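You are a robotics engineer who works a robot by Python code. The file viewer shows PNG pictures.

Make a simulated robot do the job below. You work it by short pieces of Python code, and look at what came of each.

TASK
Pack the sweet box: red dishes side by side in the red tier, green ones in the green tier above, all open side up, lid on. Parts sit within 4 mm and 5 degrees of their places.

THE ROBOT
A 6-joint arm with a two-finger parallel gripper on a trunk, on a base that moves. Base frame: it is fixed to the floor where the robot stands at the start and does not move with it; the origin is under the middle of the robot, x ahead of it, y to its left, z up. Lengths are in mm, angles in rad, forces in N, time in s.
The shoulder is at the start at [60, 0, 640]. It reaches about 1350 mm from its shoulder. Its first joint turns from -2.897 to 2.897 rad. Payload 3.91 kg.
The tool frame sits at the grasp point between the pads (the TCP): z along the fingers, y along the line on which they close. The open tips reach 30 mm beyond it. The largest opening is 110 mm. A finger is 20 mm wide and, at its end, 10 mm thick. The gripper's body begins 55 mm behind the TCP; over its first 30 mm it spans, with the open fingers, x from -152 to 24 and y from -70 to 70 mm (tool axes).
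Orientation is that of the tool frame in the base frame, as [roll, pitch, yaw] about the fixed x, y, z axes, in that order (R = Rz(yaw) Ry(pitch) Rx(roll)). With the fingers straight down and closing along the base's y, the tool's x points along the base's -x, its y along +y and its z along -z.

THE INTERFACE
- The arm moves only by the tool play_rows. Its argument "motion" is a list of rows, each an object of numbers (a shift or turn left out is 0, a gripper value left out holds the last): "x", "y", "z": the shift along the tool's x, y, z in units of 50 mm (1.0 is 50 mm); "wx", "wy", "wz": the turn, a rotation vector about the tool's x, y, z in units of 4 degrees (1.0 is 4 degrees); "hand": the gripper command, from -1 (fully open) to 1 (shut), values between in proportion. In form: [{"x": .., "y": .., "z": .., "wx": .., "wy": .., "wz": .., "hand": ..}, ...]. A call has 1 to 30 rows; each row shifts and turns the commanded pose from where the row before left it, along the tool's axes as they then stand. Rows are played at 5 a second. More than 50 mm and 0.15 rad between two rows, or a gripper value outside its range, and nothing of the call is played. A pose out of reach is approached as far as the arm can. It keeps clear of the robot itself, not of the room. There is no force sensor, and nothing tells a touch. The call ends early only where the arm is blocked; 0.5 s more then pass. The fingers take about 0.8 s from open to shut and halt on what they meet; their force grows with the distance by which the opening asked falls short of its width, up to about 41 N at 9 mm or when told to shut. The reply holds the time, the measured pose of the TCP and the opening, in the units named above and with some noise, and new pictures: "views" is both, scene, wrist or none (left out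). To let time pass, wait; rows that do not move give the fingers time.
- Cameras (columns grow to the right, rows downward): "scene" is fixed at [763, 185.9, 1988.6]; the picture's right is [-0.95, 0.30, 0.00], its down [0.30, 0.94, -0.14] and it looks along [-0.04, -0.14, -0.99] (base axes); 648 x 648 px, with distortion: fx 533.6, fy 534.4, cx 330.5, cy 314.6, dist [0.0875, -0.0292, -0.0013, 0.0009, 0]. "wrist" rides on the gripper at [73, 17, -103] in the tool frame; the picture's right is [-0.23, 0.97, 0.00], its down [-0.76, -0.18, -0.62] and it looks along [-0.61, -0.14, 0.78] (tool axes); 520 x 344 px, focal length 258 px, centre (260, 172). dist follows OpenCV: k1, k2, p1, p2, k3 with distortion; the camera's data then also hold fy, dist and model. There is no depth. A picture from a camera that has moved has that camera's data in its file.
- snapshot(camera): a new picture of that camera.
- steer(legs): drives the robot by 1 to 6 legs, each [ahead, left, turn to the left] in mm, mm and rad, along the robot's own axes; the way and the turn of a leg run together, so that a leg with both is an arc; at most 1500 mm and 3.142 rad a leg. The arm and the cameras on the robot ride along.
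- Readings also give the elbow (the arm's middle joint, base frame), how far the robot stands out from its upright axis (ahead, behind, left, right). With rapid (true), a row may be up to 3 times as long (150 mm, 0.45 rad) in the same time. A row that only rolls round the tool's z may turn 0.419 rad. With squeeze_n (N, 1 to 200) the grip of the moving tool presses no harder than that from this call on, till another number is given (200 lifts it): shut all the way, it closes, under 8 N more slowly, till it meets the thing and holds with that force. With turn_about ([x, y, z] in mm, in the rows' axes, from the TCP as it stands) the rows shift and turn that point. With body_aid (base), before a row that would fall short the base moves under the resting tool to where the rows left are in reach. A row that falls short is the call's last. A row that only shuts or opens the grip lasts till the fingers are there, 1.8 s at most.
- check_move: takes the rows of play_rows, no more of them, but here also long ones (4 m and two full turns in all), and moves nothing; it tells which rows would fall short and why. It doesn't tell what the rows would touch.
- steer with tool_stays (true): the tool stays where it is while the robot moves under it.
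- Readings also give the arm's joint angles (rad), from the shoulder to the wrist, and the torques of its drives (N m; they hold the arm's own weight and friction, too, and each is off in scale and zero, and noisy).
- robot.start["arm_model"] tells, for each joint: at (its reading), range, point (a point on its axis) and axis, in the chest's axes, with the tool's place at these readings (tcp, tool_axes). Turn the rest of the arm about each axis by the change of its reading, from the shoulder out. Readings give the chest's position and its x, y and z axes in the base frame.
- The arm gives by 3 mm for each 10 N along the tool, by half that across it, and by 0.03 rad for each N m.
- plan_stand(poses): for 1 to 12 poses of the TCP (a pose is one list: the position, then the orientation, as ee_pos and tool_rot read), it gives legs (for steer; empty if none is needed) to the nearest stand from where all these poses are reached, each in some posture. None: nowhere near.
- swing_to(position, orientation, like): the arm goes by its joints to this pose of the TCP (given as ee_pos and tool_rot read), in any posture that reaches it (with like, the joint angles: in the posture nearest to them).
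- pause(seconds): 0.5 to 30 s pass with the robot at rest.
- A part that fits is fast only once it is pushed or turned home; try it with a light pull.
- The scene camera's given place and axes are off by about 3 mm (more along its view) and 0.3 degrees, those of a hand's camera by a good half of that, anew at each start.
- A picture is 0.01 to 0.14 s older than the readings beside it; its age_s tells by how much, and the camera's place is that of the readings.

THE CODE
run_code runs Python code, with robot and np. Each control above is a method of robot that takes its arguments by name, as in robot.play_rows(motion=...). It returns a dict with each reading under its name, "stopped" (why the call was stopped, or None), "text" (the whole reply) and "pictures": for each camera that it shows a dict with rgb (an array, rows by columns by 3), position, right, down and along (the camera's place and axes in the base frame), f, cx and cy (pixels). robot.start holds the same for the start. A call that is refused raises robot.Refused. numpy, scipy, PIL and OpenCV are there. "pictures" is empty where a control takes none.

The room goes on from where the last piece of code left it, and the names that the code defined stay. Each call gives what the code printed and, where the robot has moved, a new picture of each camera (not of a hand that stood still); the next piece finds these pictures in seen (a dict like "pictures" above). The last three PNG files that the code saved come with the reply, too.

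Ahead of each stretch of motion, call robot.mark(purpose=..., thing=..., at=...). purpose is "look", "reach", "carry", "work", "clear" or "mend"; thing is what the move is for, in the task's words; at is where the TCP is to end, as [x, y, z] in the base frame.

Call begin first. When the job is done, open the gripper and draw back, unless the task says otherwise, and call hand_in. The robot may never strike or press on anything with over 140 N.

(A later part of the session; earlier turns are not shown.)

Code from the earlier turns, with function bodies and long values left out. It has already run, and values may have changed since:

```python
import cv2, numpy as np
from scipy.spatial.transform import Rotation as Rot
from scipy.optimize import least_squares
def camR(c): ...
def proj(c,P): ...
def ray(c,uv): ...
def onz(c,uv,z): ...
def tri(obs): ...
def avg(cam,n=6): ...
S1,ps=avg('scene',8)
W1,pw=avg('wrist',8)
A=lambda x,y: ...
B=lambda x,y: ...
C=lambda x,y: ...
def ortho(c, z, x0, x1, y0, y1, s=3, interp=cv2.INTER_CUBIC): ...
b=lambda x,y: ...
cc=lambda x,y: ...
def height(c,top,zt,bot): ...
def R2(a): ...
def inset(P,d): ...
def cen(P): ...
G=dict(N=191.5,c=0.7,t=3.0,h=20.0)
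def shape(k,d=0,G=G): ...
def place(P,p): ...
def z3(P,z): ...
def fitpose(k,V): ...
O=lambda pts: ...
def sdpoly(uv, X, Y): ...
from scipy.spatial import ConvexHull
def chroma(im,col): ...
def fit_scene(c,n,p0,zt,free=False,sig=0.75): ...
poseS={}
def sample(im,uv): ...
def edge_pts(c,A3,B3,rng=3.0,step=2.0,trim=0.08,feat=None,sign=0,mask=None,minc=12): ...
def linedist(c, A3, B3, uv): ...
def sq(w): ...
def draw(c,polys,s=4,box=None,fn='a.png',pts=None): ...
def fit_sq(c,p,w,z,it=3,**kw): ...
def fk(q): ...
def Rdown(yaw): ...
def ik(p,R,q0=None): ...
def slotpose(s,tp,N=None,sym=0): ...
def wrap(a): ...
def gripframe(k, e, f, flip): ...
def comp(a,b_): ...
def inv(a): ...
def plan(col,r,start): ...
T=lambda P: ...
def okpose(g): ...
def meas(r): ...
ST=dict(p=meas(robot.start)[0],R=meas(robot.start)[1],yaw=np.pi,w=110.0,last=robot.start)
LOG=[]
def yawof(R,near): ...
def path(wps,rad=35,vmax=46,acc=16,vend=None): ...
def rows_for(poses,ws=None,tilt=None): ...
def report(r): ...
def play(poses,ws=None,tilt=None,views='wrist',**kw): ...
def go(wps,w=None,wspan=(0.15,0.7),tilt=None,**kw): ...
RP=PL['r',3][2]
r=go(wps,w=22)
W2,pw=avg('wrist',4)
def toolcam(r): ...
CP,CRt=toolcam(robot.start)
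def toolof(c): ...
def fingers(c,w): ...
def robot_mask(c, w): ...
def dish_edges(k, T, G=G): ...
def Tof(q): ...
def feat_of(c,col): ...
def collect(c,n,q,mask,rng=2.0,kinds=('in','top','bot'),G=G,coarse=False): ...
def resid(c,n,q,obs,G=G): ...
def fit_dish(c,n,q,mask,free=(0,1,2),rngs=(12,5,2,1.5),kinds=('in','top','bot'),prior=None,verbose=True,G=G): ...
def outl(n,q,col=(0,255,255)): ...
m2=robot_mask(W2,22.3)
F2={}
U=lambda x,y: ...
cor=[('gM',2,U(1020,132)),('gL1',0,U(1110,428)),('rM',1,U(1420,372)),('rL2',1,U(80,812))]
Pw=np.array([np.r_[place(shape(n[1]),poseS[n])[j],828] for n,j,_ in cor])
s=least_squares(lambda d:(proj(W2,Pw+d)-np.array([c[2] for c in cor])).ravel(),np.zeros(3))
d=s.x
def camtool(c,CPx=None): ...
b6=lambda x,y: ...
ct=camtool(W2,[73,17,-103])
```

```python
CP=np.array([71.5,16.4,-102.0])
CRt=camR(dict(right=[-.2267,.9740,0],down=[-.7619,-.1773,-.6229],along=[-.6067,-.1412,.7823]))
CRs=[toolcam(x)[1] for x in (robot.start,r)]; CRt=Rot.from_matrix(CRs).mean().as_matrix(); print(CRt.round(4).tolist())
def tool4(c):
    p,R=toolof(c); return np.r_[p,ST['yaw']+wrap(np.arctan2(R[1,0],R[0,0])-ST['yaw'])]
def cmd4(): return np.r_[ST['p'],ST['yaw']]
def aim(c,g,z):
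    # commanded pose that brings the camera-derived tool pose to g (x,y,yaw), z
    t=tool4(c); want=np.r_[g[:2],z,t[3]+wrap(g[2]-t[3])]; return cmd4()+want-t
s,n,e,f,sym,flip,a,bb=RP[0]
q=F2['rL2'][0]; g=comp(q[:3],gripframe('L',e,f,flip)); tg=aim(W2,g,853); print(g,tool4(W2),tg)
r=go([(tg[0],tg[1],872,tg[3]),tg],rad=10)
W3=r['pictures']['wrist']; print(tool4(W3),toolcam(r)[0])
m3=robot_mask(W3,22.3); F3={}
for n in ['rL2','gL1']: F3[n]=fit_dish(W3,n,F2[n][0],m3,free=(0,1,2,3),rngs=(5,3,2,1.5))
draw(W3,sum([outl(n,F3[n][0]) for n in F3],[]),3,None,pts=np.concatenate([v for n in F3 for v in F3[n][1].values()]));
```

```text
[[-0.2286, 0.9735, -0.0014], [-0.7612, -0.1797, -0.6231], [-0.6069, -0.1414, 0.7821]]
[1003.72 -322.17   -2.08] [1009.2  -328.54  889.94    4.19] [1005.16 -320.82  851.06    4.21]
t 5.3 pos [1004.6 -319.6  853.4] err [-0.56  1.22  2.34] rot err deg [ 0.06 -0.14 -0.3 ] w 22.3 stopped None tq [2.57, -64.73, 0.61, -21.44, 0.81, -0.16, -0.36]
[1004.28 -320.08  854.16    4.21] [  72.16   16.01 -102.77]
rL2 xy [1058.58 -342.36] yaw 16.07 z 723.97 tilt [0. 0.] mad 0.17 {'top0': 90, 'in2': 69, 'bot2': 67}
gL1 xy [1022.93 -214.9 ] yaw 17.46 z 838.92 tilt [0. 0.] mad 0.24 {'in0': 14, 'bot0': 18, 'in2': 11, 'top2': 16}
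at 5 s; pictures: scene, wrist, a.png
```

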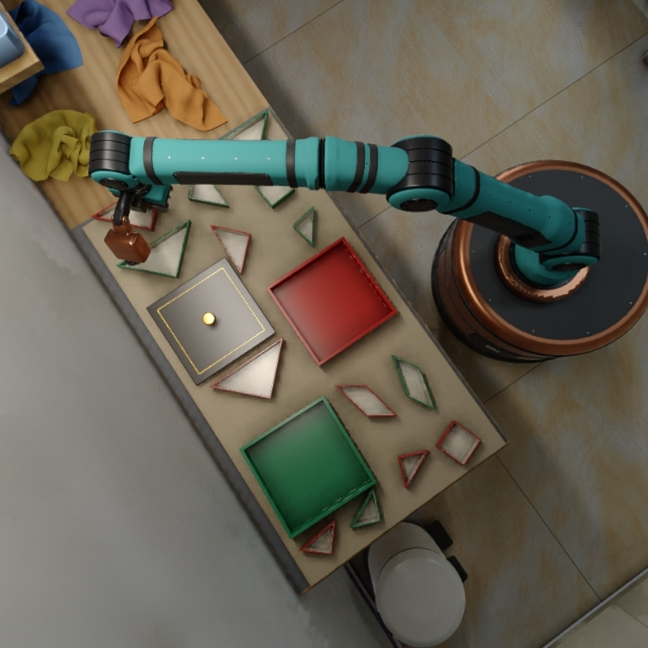

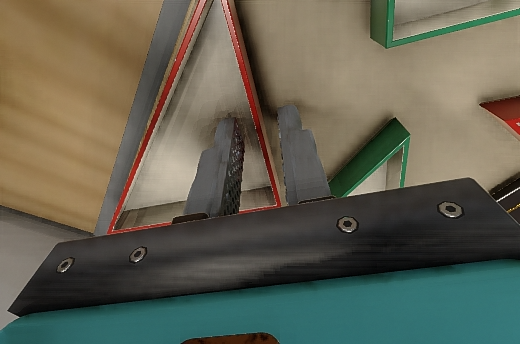

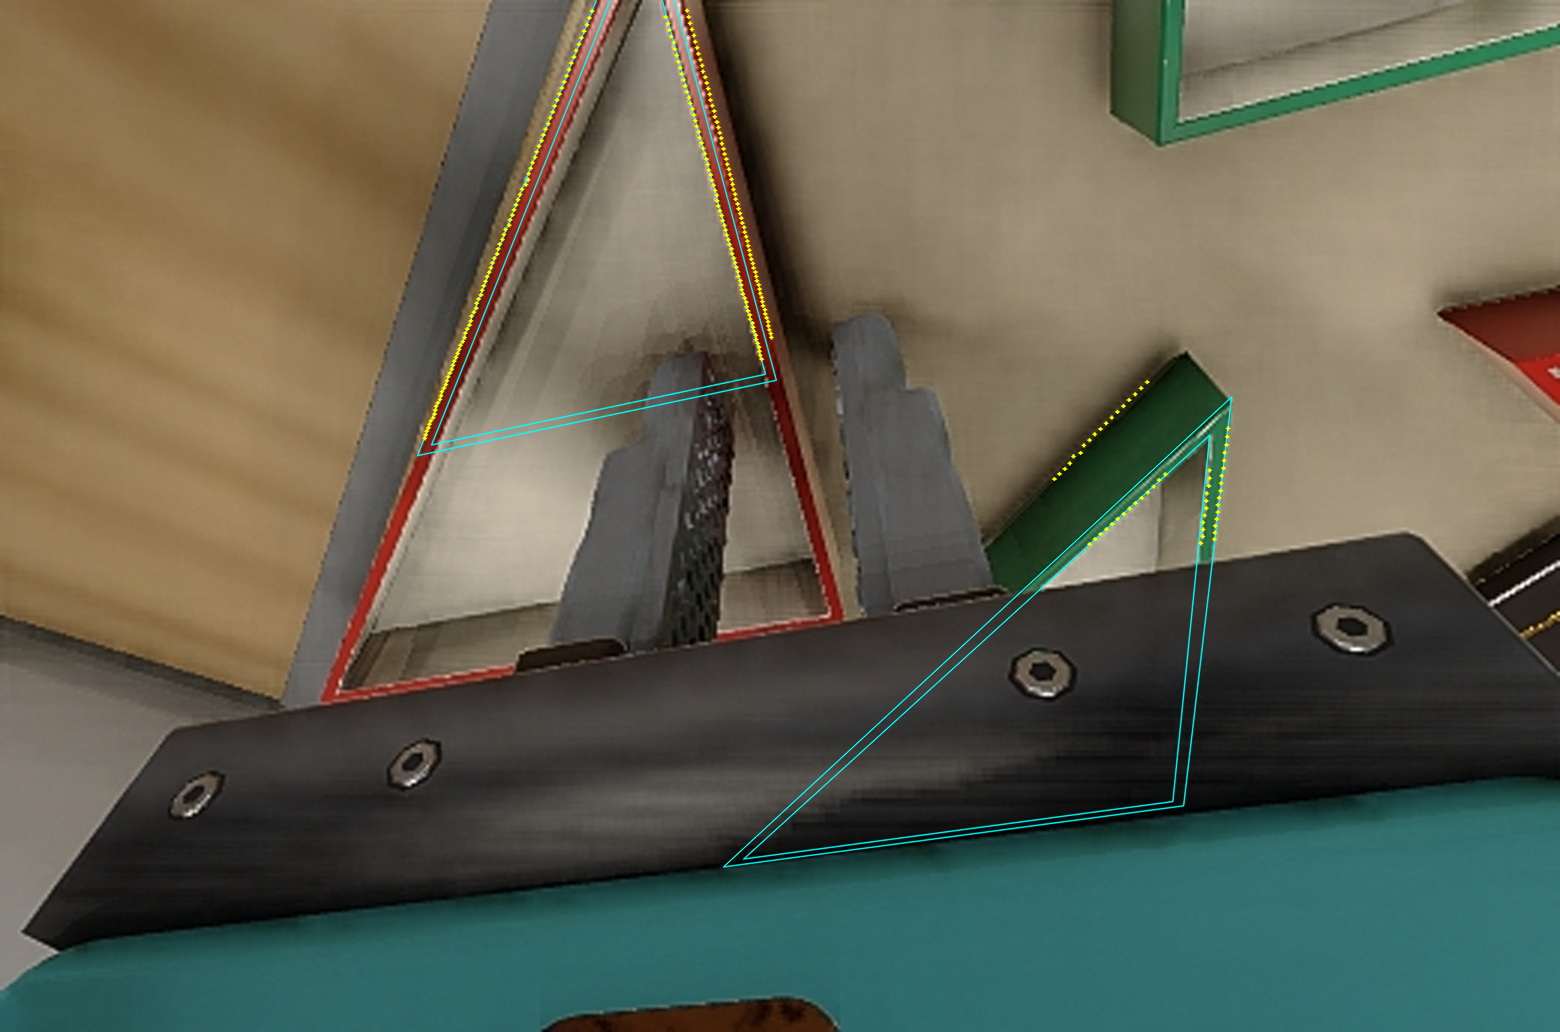

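```python
W3b,pw=avg('wrist',3); print([p['pictures']['wrist']['position'] for p in pw], W3['position'], W3['age_s'])
def robot_mask(c,w):
    p,R=toolof(c); T=lambda P:np.array(P,float)@R.T+p
    m=np.ones((344,520),np.uint8)
    cv2.fillPoly(m,[np.array([(0,325),(57,242),(469,177),(520,224),(520,344),(0,344)])],0)
    for sg in (1,-1):
        y0=sg*(w/2+0.3)
        for th,za,zb in ((11.5,30.5,0),(16.5,10,-30),(19,-15,-42),(21,-40,-56)):
            P=[(x,y,z) for x in (-10.5,10.5) for y in (y0,y0+sg*th) for z in (za,zb)]
            uv=proj(c,T(P)); cv2.fillConvexPoly(m,uv[ConvexHull(uv).vertices].round().astype(np.int32),0)
    return cv2.erode(m,np.ones((5,5),np.uint8))>0
m2=robot_mask(W2,22.3); m3=robot_mask(W3b,22.3)
def bundle(views,Q,gfree=('N','t','h'),rngs=(5,3,2,1.5),G0=None):
    Gx=dict(G0 or G); names=list(Q); Q={n:np.array(Q[n][:4],float) for n in names}; z=np.mean([Q[n][3] for n in names])
    for rg in rngs:
        obs={(i,n):collect(c,n,np.r_[Q[n][:3],z],m,rg,G=Gx,coarse=rg>4) for i,(c,m) in enumerate(views) for n in names}
        def un(d):
            Gy=dict(Gx); 
            for k,v in zip(gfree,d[1:]): Gy[k]+=v
            o=1+len(gfree); return z+d[0],Gy,{n:Q[n]+np.r_[d[o+3*j:o+3*j+3]*[1,1,.01],0] for j,n in enumerate(names)}
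        def res(d):
            zz,Gy,QQ=un(d); return np.r_[np.concatenate([resid(views[i][0],n,np.r_[QQ[n][:3],zz],o,Gy) for (i,n),o in obs.items()]),d*0.1]
        s=least_squares(res,np.zeros(1+len(gfree)+3*len(names)),loss='cauchy',f_scale=max(.3,rg/6)); z,Gx,Q=un(s.x)
    print('z',z,Gx,'mad',1.48*np.median(np.abs(s.fun)))
    for n in names: Q[n][3]=z; print(n,Q[n][:2],np.degrees(Q[n][2]))
    return Q,Gx,obs
Q={n:np.r_[poseS[n][:2]+d[:2],poseS[n][2],833] for n in ['rL2','gM','gL1','rM']}; Q['rL2']=F2['rL2'][0]
Q,Gx,obs=bundle([(W2,m2),(W3b,m3)],Q)
for i,(c,fn) in enumerate([(W2,'a.png'),(W3b,'b.png')]):
    cm=dict(c); cm['rgb']=(c['rgb']*np.where([m2,m3][i],1,.7)[...,None]).astype(np.uint8)
    draw(cm,[],4,(90,0,520,260),fn,pts=np.concatenate([v for (j,n),o in obs.items() if j==i for v in o.values()]))
    for (j,n),o in obs.items():
        if j==i: print(i,n,{f'{k[0]}{k[1]}':round(float(np.median(resid(c,n,Q[n],{k:v},Gx))),2) for k,v in o.items()})
```

```text
[array([ 955.2, -374.9,  956. ]), array([ 955.2, -374.9,  956. ]), array([ 955.2, -374.9,  956. ])] [ 955.2 -374.9  956. ] 0.034
z 833.2265277964681 {'N': np.float64(187.40492423463542), 'c': 0.7, 't': np.float64(1.1041262066971806), 'h': np.float64(21.866348166694973)} mad 0.29340158057684945
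rL2 [1048.55 -332.08] 15.889265338366759
gM [ 891.03 -330.28] -73.01291224048276
gL1 [1022.69 -211.58] 16.894977722203667
rM [ 862.31 -184.53] 106.38023509135492
0 rL2 {'in0': 0.15, 'top0': -1.13, 'in1': -0.78, 'top1': -0.04, 'in2': -0.0, 'bot2': 0.66}
0 gM {'in1': -0.17, 'top2': 0.12}
0 gL1 {'in0': -0.36, 'bot0': 0.32, 'top2': -0.02}
0 rM {'in0': 0.35, 'bot0': -0.32, 'in2': 0.01, 'bot2': 1.11}
1 rL2 {'in0': 1.42, 'top0': -0.16, 'in1': 0.72, 'in2': 1.57, 'bot2': -0.08}
1 gM {'bot1': 0.12, 'in2': -0.12}
1 gL1 {'in0': 0.18, 'bot0': -1.12, 'in2': 0.05}
1 rM {'bot0': -0.92, 'bot2': -0.14}
at 5 s; pictures: a.png, b.png
```

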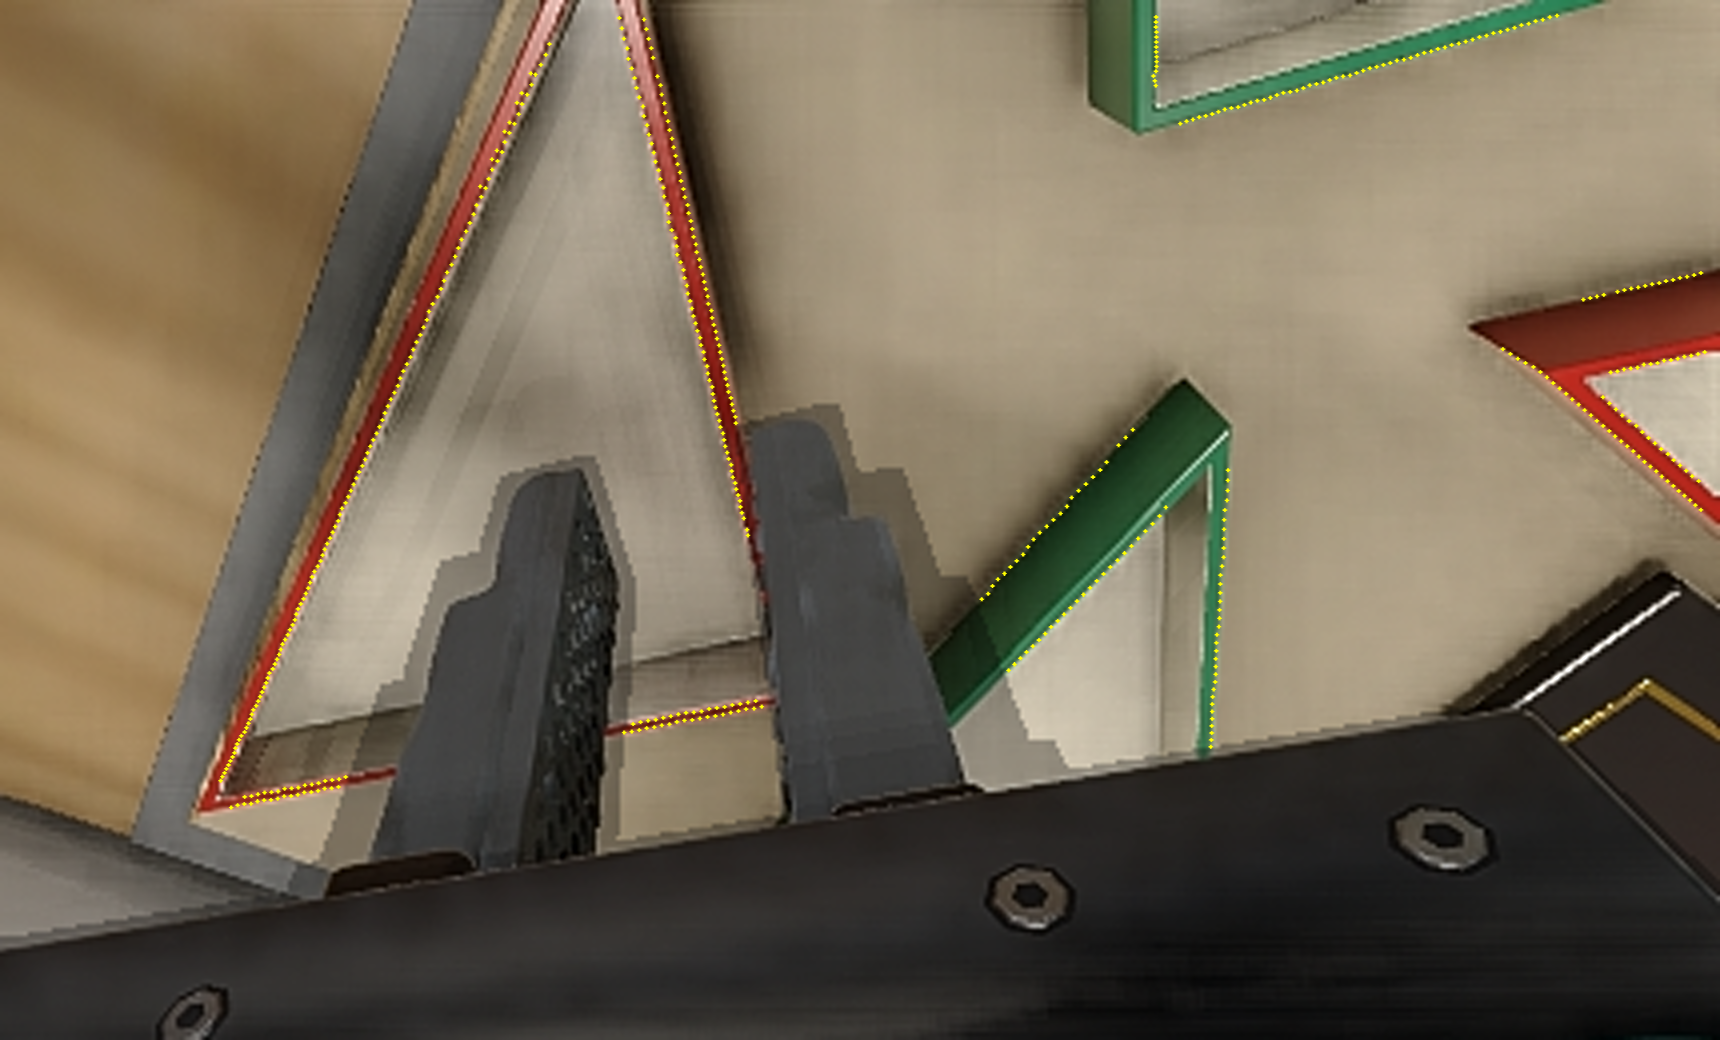

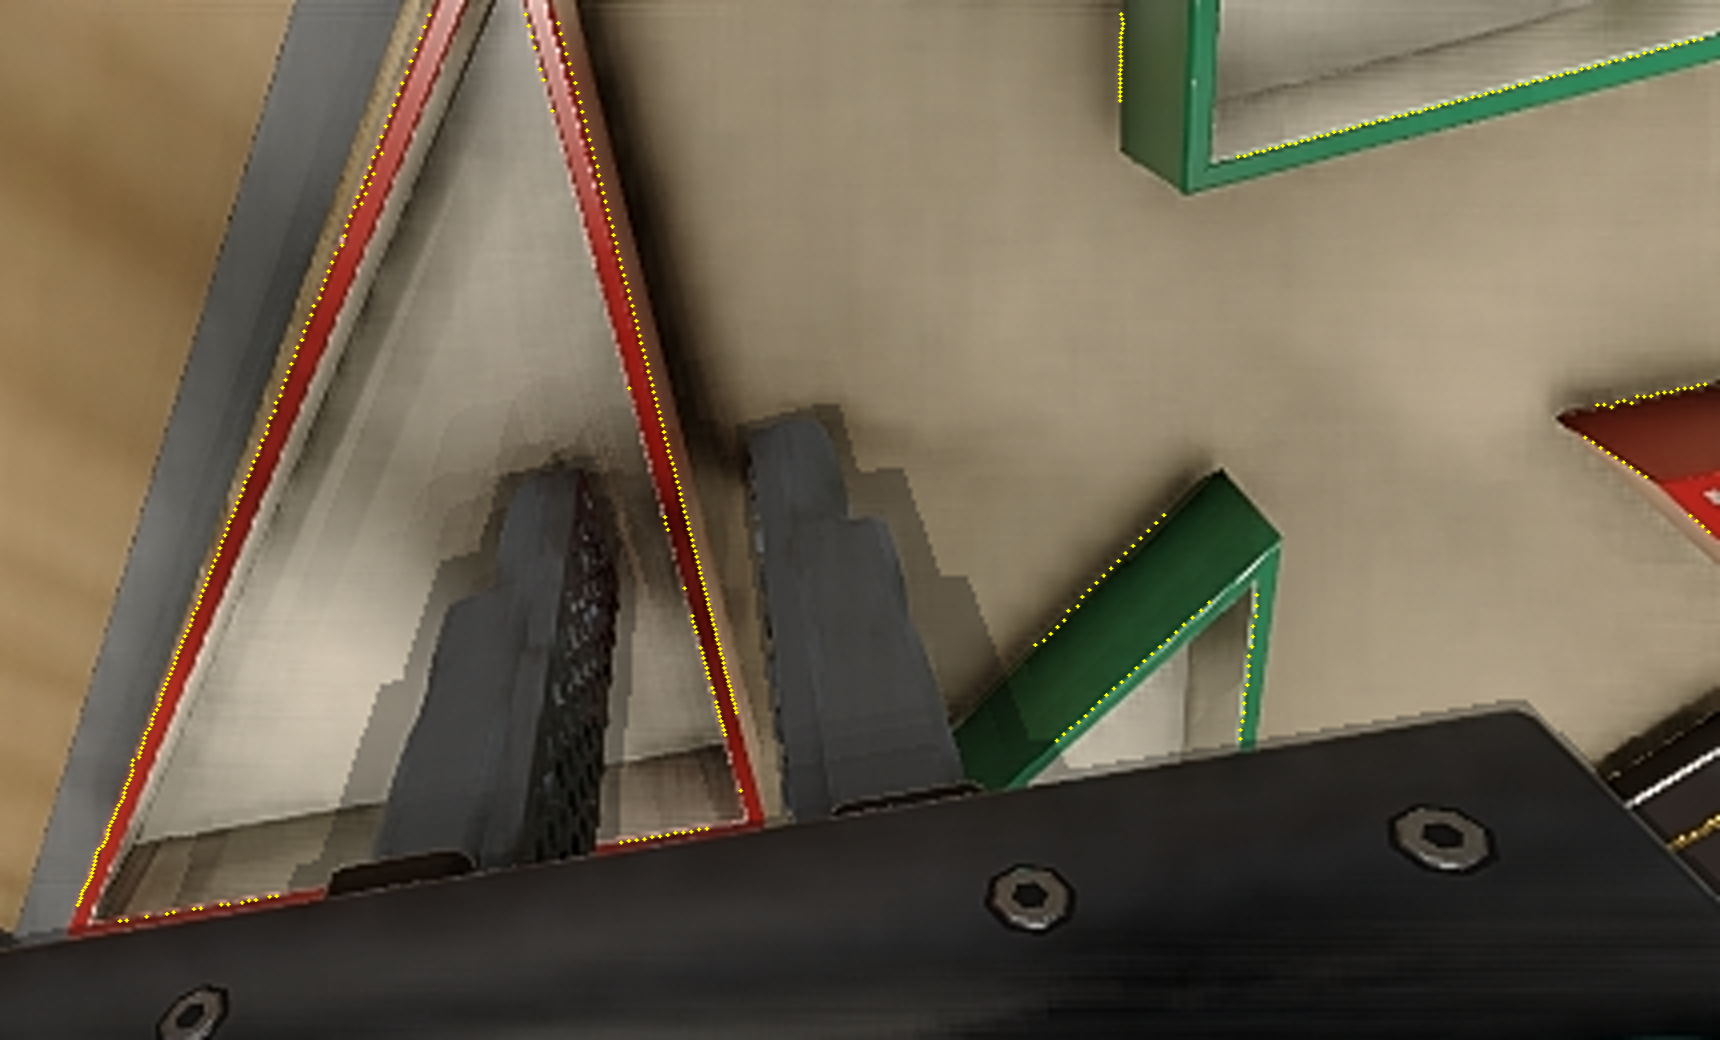

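```python
def moved(c,d):
    # d: shift (base), rotvec/100 (base) about the camera
    c2=dict(c); c2['position']=c['position']+d[:3]; R=camR(c)@Rot.from_rotvec(np.array(d[3:6])*.01).as_matrix().T; c2['right'],c2['down'],c2['along']=R; return c2
def bundle(views,Q,gfree=('N','t','h'),rngs=(5,3,2,1.5),G0=None,cs=(1,.3)):
    Gx=dict(G0 or G); names=list(Q); Q={n:np.array(Q[n][:4],float) for n in names}; z=np.mean([Q[n][3] for n in names]); D=np.zeros((len(views),6)); csv=np.repeat(cs,3)
    for it,rg in enumerate(rngs):
        gf=gfree if it>1 else ()
        obs={(i,n):collect(moved(c,D[i]),n,np.r_[Q[n][:3],z],m,rg,G=Gx,coarse=rg>4) for i,(c,m) in enumerate(views) for n in names}
        o=1+len(gf); o2=o+3*len(names)
        def un(d):
            Gy=dict(Gx)
            for k,v in zip(gf,d[1:]): Gy[k]+=v
            return z+d[0],Gy,{n:Q[n]+np.r_[d[o+3*j:o+3*j+3]*[1,1,.01],0] for j,n in enumerate(names)},D+d[o2:].reshape(-1,6)
        def res(d):
            zz,Gy,QQ,DD=un(d); cams=[moved(v[0],DD[i]) for i,v in enumerate(views)]
            return np.r_[np.concatenate([resid(cams[i],n,np.r_[QQ[n][:3],zz],o_,Gy) for (i,n),o_ in obs.items()]),d[:o2]*0.05,(DD/csv).ravel()*.3]
        s=least_squares(res,np.zeros(o2+D.size),loss='soft_l1',f_scale=max(.3,rg/6)); z,Gx,Q,D=un(s.x)
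    print('z',z,Gx,'mad',1.48*np.median(np.abs(s.fun)),'\n',D)
    for n in names: Q[n][3]=z; print(n,Q[n][:2],np.degrees(Q[n][2]))
    for (i,n),o_ in obs.items(): print(i,n,{f'{k[0]}{k[1]}':round(float(np.median(resid(moved(views[i][0],D[i]),n,Q[n],{k:v},Gx))),2) for k,v in o_.items()})
    return Q,Gx,obs,D
Q,Gx,obs,D=bundle([(W2,m2),(W3b,m3)],Q,G0=dict(N=190,c=.7,t=2.6,h=21),rngs=(4,3,2.5,2,1.5))
```

```text
z 841.461384530927 {'N': np.float64(182.7654834817975), 'c': 0.7, 't': np.float64(2.3325889668812696), 'h': np.float64(18.493373655516848)} mad 0.3542282123771281 
 [[-1.74  0.67  0.46  5.78  2.17  0.13]
 [ 1.44 -0.67 -0.51  6.9   5.48 -0.13]]
rL2 [1038.44 -325.85] 15.919877439817657
gM [ 888.32 -321.87] -74.32407180299572
gL1 [1013.21 -205.15] 17.7698738484646
rM [ 857.44 -175.65] 106.0087303297258
0 rL2 {'in0': 0.06, 'bot0': -0.03, 'in1': 0.26, 'top1': -0.18, 'in2': -0.09, 'bot2': 0.2}
0 gM {'in1': 0.11, 'bot1': -0.07, 'in2': -0.15, 'top2': 0.17}
0 gL1 {'in0': -0.52, 'bot0': -0.09, 'in2': -0.19, 'top2': 0.0}
0 rM {'bot0': 0.02, 'in2': -0.76, 'bot2': 0.67}
1 rL2 {'in0': -0.01, 'top0': -0.08, 'in1': 0.11, 'in2': 0.37, 'bot2': -0.65}
1 gM {'in1': 0.37, 'bot1': -0.79, 'in2': -0.29, 'top2': 0.28}
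1 gL1 {'in0': -0.06, 'bot0': 0.91, 'in2': -0.0, 'top2': 0.31}
1 rM {'bot0': -0.62, 'bot2': -0.71}
at 5 s; pictures: none, as the robot has not moved
```

```python
def collect(c,n,q,mask,rng=2.0,kinds=('in','top','bot'),G=G,coarse=False):
    E=dish_edges(n[1],Tof(q),G); F=feat_of(c,n[0]) if not coarse else -chroma(c['rgb'],n[0])*120; obs={}
    for (kind,j),(A_,B_) in E.items():
        if kind not in kinds: continue
        At,Bt=E['top',j]; d=Bt-At; outn=np.array([d[1],-d[0],0]); outn/=np.linalg.norm(outn); v=c['position']-(At+Bt)/2; ang=np.degrees(np.arcsin(v@outn/np.linalg.norm(v)))
        if kind=='top' and ang>8: continue
        if kind=='bot' and ang<20: continue
        if min((A_-c['position'])@camR(c)[2],(B_-c['position'])@camR(c)[2])<20: continue
        uv,st=edge_pts(c,A_,B_,rng=rng,feat=F,sign=(-1 if kind=='in' else 1),mask=mask,minc=10,trim=0.05)
        if len(uv)>=3: obs[kind,j]=uv
    return obs
Q={n:np.r_[poseS[n][:2]+[-7,7],poseS[n][2],833] for n in ['rL2','gM','gL1','rM']}; Q['rL2']=F2['rL2'][0]
Q,Gx,obs,D=bundle([(W2,m2),(W3b,m3)],Q,G0=dict(N=190,c=.7,t=2.6,h=21),rngs=(5,4,3,2.5,2,1.5),cs=(.5,.05))
```

```text
z 836.089660111119 {'N': np.float64(190.0094513830732), 'c': 0.7, 't': np.float64(2.565060171533688), 'h': np.float64(20.64913140619496)} mad 0.18646165099463144 
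 [[-0.22  1.05  0.1  -0.05 -0.11  0.08]
 [ 0.22 -1.04 -0.1   0.28  0.01 -0.08]]
rL2 [1046.32 -332.68] 15.873067299980052
gM [ 892.09 -331.27] -73.01950112917842
gL1 [1023.03 -213.18] 16.996590651431383
rM [ 865.79 -188.09] 105.54545313869441
0 rL2 {'in0': 0.0, 'top0': 0.0, 'in1': 0.37, 'top1': -0.26, 'in2': -0.13, 'top2': 0.12}
0 gM {'in1': -0.01, 'in2': 0.0, 'top2': -0.12}
0 gL1 {'in0': -0.0, 'bot0': -0.25, 'in2': 0.13, 'top2': -0.12}
0 rM {'in0': -0.02, 'top0': 0.0, 'in2': 0.0, 'bot2': -0.0}
1 rL2 {'in0': 0.0, 'top0': -0.0, 'in1': 0.21, 'in2': -0.12, 'top2': 0.0}
1 gM {'in1': 0.0, 'bot1': -0.0, 'in2': 0.12, 'top2': -0.0}
1 gL1 {'in0': 0.01, 'bot0': 0.63, 'in2': 0.31, 'top2': -0.0}
1 rM {'top0': 0.06, 'bot2': 0.11}
at 5 s; pictures: none, as the robot has not moved
```

```python
G.update(N=190.0,c=0.7,t=2.55,h=20.5)
def grip(w,views='none',**kw):
    r=robot.play_rows(motion=[{'hand':float(np.clip(1-w/55,-1,1))}],views=views,**kw); ST['w']=w; ST['last']=r; LOG.append(r); report(r); return r
r=grip(0)
TP=np.array([698.0,3.5,np.radians(16.9)])
s,n,e,f,sym,flip,a,bb=RP[0]
gt=comp(slotpose(s,TP+[0,0,3*np.pi/2],sym=sym),gripframe('L',e,f,flip)); gt[2]=bb[2]+wrap(gt[2]-bb[2]); print(gt,np.degrees(gt[2]))
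robot.mark(purpose='carry',thing='red large triangle dish',at=[float(gt[0]),float(gt[1]),862])
c4=cmd4()
r=go([(c4[0],c4[1],915,c4[3]),(gt[0],gt[1],915,gt[2]),(gt[0],gt[1],902,gt[2])],rad=[30,12])
```

```text
t 5.9 pos [1004.9 -319.1  853.5] err [-0.26  1.72  2.44] rot err deg [ 0.09 -0.08 -0.3 ] w 2.2 stopped None tq [1.99, -64.64, -0.48, -21.57, 0.66, 0.02, -0.28]
[722.43  53.45   1.08] 61.90000000000002
t 12.7 pos [721.5  54.3 903.5] err [-0.93  0.85  1.5 ] rot err deg [-0.14  0.11  0.27] w 1.9 stopped None tq [3.48, -33.19, 0.02, -21.88, 0.38, 0.24, -0.41]
at 13 s; pictures: scene, wrist
```

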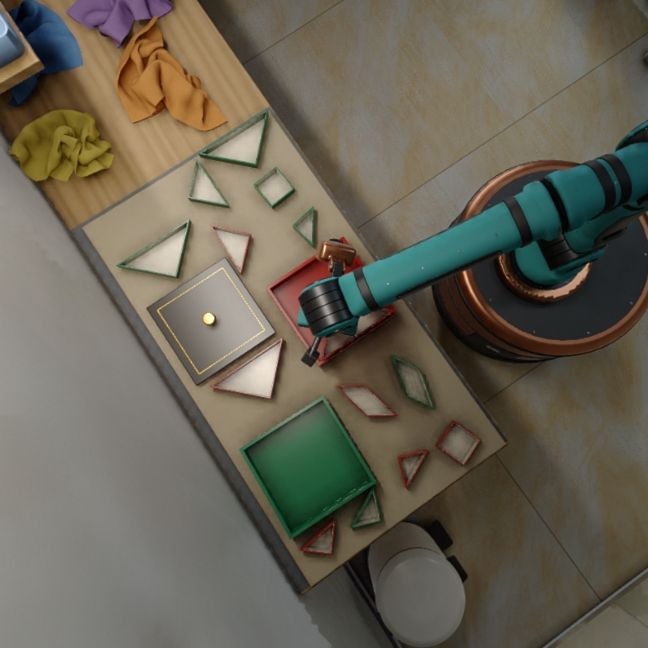

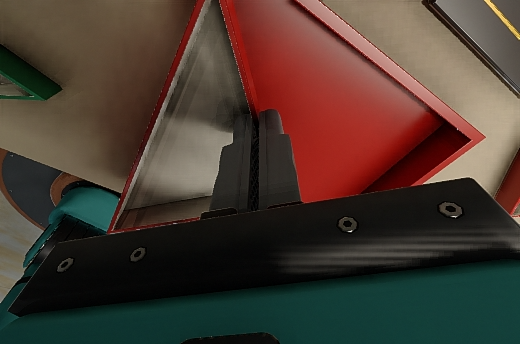

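```python
W4,_=avg('wrist',3); m4=robot_mask(W4,2.0); t4=tool4(W4); print(t4)
def held_guess(c,gf,dz=-18.0):
    t=tool4(c); p=comp(np.r_[t[:2],t[3]],inv(gf)); return np.r_[p,t[2]+dz]
gf=gripframe('L',e,f,flip)
qh,ob=fit_dish(W4,'rL2',held_guess(W4,gf),m4,free=(0,1,2,3),rngs=(3,2,1.5),prior=[3,3,2,2,1,1])
TG=dict(wo=205.0,wi=192.0,d=27.0,H=35.0)
def tier_out(q,col=(255,255,0)):
    T=Tof(q); return [(T(z3(sq(TG['wo']),0)),col),(T(z3(sq(TG['wi']),0)),col),(T(z3(sq(TG['wi']),-TG['d'])),(0,255,0))]
def bright(c,g=0.6):
    d=dict(c); d['rgb']=(255*(c['rgb']/255.)**g).astype(np.uint8); return d
draw(bright(W4),outl('rL2',qh)+tier_out([*TP,848]),4,(90,0,520,260),pts=np.concatenate(list(ob.values())))
draw(bright(W4),[],4,(90,0,520,260),'b.png');
```

```text
[723.36  54.49 904.45   1.09]
rL2 xy [681.29  65.91] yaw 197.29 z 886.52 tilt [0. 0.] mad 0.19 {'in0': 136, 'top0': 119, 'in2': 45, 'top2': 6}
at 13 s; pictures: a.png, b.png
```

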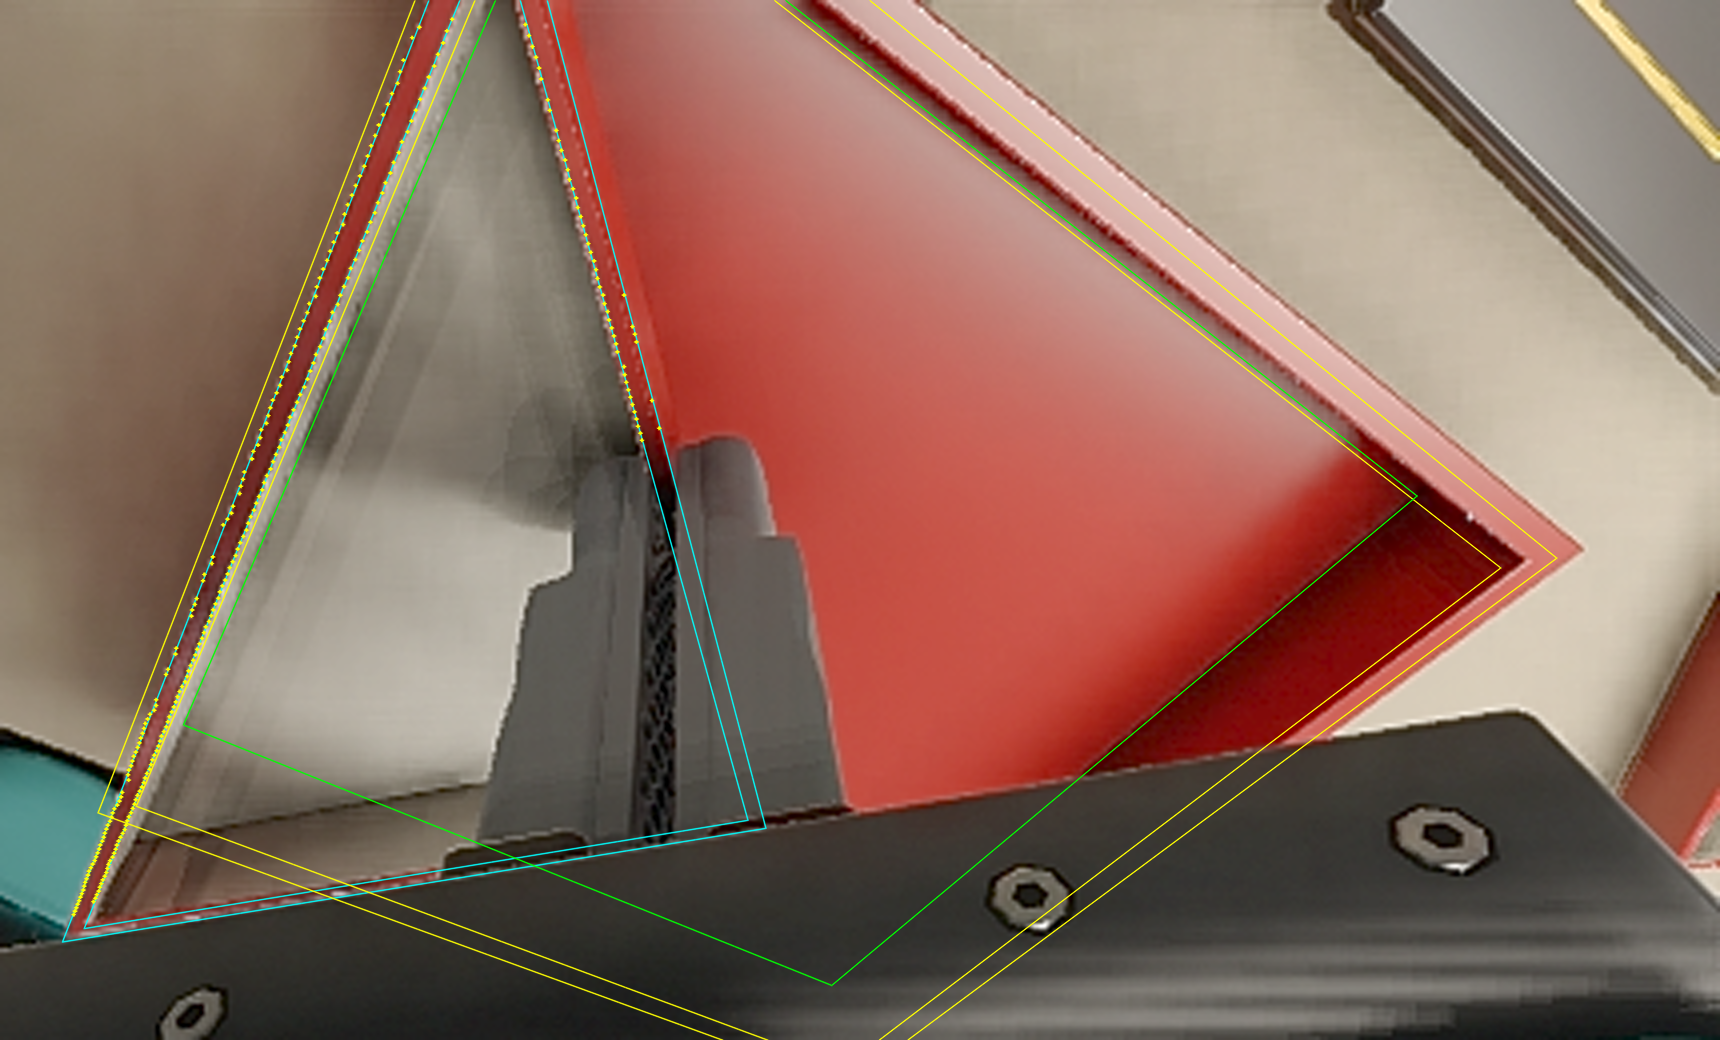

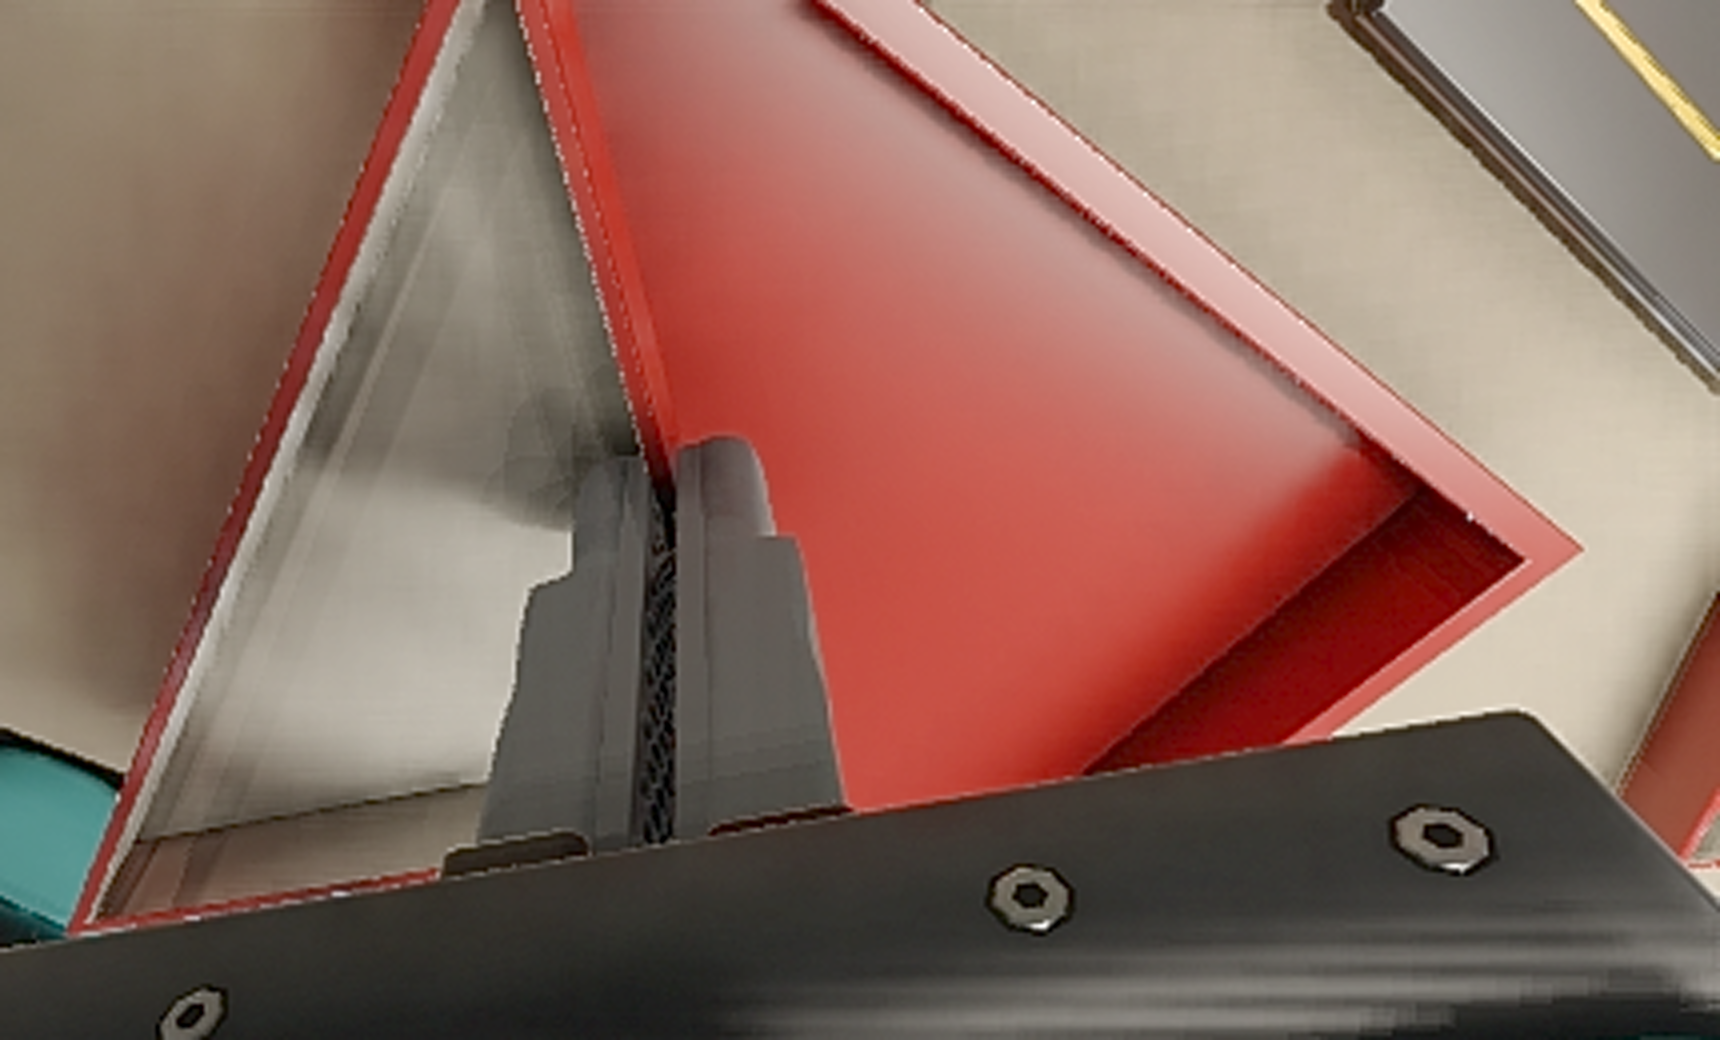

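```python
def tier_edges(q,TG):
    T=Tof(q); E={}
    for kind,w,z in (('ot',TG['wo'],0),('it',TG['wi'],0),('ib',TG['wi'],-TG['d']),('ob',TG['wo'],-TG['H'])):
        V=T(z3(sq(w),z))
        for j in range(4): E[kind,j]=(V[j],V[(j+1)%4])
    return E
def polymask(c,P3,grow=2):
    m=np.ones(c['rgb'].shape[:2],np.uint8); uv=proj(c,P3)
    cv2.fillConvexPoly(m,uv[ConvexHull(uv).vertices].round().astype(np.int32),0)
    return cv2.erode(m,np.ones((2*grow+1,2*grow+1),np.uint8))>0
def dishmask(c,n,q,grow=2):
    T=Tof(q); S=shape(n[1]); return polymask(c,np.r_[T(z3(S,0)),T(z3(S,-G['h']))],grow)
def tier_collect(c,q,mask,rng,TG,kinds=('ot','it','ib','ob'),minc=5):
    E=tier_edges(q,TG); obs={}; im=dict(c); im['rgb']=255*(c['rgb']/255.)**.7
    for (kind,j),(A_,B_) in E.items():
        if kind not in kinds: continue
        d=B_-A_; outn=np.array([d[1],-d[0],0]); outn/=np.linalg.norm(outn); v=c['position']-(A_+B_)/2; ang=np.degrees(np.arcsin(v@outn/np.linalg.norm(v)))
        if kind=='ob' and ang<15: continue
        if kind=='ib' and ang>-12: continue
        # clip to the part in front of the camera
        za,zb=[(P-c['position'])@camR(c)[2] for P in (A_,B_)]
        if max(za,zb)<40: continue
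        if za<40: A_=A_+(B_-A_)*(40-za)/(zb-za)
        if zb<40: B_=B_+(A_-B_)*(40-zb)/(za-zb)
        uv,st=edge_pts(im,A_,B_,rng=rng,mask=mask,minc=minc,trim=0.04)
        if len(uv)>=4: obs[kind,j]=uv
    return obs
def tier_res(c,q,obs,TG):
    E=tier_edges(q,TG); return np.concatenate([linedist(c,*E[k],uv) for k,uv in obs.items()]) if obs else np.zeros(0)
def fit_tier(c,q,mask,free=(0,1,2,3),gfree=(),rngs=(3,2,1.2),prior=(10,10,5,10,1,1),TG0=None,kinds=('ot','it','ib','ob'),verbose=True):
    Tg=dict(TG0 or TG); q=np.r_[q,np.zeros(6-len(q))]; free=list(free); sc=np.array([1,1,.01,1,.01,.01])[free]; q00=q.copy(); pr=np.array(prior)[free]; nf=len(free)
    for rg in rngs:
        obs=tier_collect(c,q,mask,rg,Tg,kinds)
        def un(d):
            qq=q.copy(); qq[free]+=d[:nf]*sc; Ty=dict(Tg)
            for k,v in zip(gfree,d[nf:]): Ty[k]+=v
            return qq,Ty
        def res(d):
            qq,Ty=un(d); return np.r_[tier_res(c,qq,obs,Ty),(qq-q00)[free]/sc/pr,d[nf:]*.1]
        s=least_squares(res,np.zeros(nf+len(gfree)),loss='cauchy',f_scale=max(.3,rg/5)); q,Tg=un(s.x)
    if verbose: print('tier xy',q[:2],'yaw %.2f z %.2f'%(np.degrees(q[2]),q[3]),'tilt',np.degrees(q[4:]),{k:round(float(Tg[k]),2) for k in gfree},{f'{k[0]}{k[1]}':(len(v),round(float(np.median(tier_res(c,q,{k:v},Tg))),2)) for k,v in obs.items()})
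    return q,obs,Tg
TG.update(wo=206.0,wi=192.5,d=27.0,H=34.5)
m1=robot_mask(W1,110.2)
q1,ob1,Tg=fit_tier(W1,[699.3,2.3,np.radians(17),845],m1,free=(0,1,2,3,4,5),gfree=('wi','d','H'),rngs=(1.5,1.2,1.2))
q1,ob1,Tg=fit_tier(W1,[699.3,2.3,np.radians(17),845],m1,free=(0,1,2,3),gfree=('wi','d','H'),rngs=(1.5,1.2,1.2))
U2=lambda x,y:np.array([(x+.5)/4-.5+90,(y+.5)/4-.5])
print(onz(W4,[U2(1583,548),U2(1525,560),U2(918,0),U2(818,0),U2(1335,735)],846))
mm=m4&dishmask(W4,'rL2',qh)
for z in (843,846,849):
    P=onz(W4,U2(1583,548),z)[0]; c0=P[:2]-R2(TP[2])@np.array([103,-103])
    q4,ob4,_=fit_tier(W4,[*c0,TP[2],z],mm,free=(0,1,2),TG0=Tg)
q4,ob4,_=fit_tier(W4,q4,mm,free=(0,1,2,3),TG0=Tg)
draw(bright(W1),[],6,(300,0,520,200),'a.png',pts=np.concatenate(list(ob1.values())))
draw(bright(W4),[],4,(90,0,520,260),'b.png',pts=np.concatenate(list(ob4.values())));
```

```text
tier xy [698.67   1.43] yaw 17.05 z 845.81 tilt [0.35 0.14] {'wi': 192.73, 'd': 29.67, 'H': 36.1} {'ot0': (50, 0.05), 'ot1': (18, 0.3), 'ot2': (63, 0.06), 'ot3': (91, -0.07), 'it0': (47, -0.08), 'it1': (16, -0.2), 'it2': (58, -0.07), 'it3': (84, 0.05), 'ib1': (15, 0.05), 'ib2': (54, -0.07), 'ob3': (82, 0.05)}
tier xy [698.49   1.56] yaw 16.93 z 846.12 tilt [0. 0.] {'wi': 192.75, 'd': 29.55, 'H': 36.05} {'ot0': (50, 0.05), 'ot1': (18, 0.05), 'ot2': (63, 0.05), 'ot3': (91, -0.08), 'it0': (47, 0.05), 'it1': (16, -0.39), 'it2': (58, -0.08), 'it3': (84, 0.05), 'ib1': (15, -0.2), 'ib2': (54, 0.05), 'ob3': (82, 0.05)}
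[[830.69 -67.9  846.  ]
 [822.16 -63.82 846.  ]
 [785.48  79.75 846.  ]
 [775.69  88.24 846.  ]
 [781.27 -83.94 846.  ]]
tier xy [702.95  -2.8 ] yaw 16.89 z 843.00 tilt [0. 0.] {} {'ot0': (25, 0.1), 'ot1': (123, -0.47), 'it0': (24, -0.02), 'it1': (123, 0.15), 'ib0': (24, -1.13)}
tier xy [702.03   0.58] yaw 16.92 z 846.00 tilt [0. 0.] {} {'ot0': (25, 0.1), 'ot1': (110, -0.9), 'it0': (25, 0.1), 'it1': (124, 0.09), 'ib0': (45, -0.64)}
tier xy [701.12   3.85] yaw 16.94 z 849.00 tilt [0. 0.] {} {'ot0': (25, 0.03), 'ot1': (59, 0.06), 'it0': (25, 0.16), 'it1': (125, 0.05), 'ib0': (46, -0.22)}
tier xy [701.08   3.99] yaw 16.94 z 849.15 tilt [0. 0.] {} {'ot0': (25, 0.05), 'ot1': (60, 0.04), 'ot2': (5, -0.44), 'it0': (25, 0.17), 'it1': (125, 0.04), 'ib0': (46, -0.11)}
at 13 s; pictures: a.png, b.png
```

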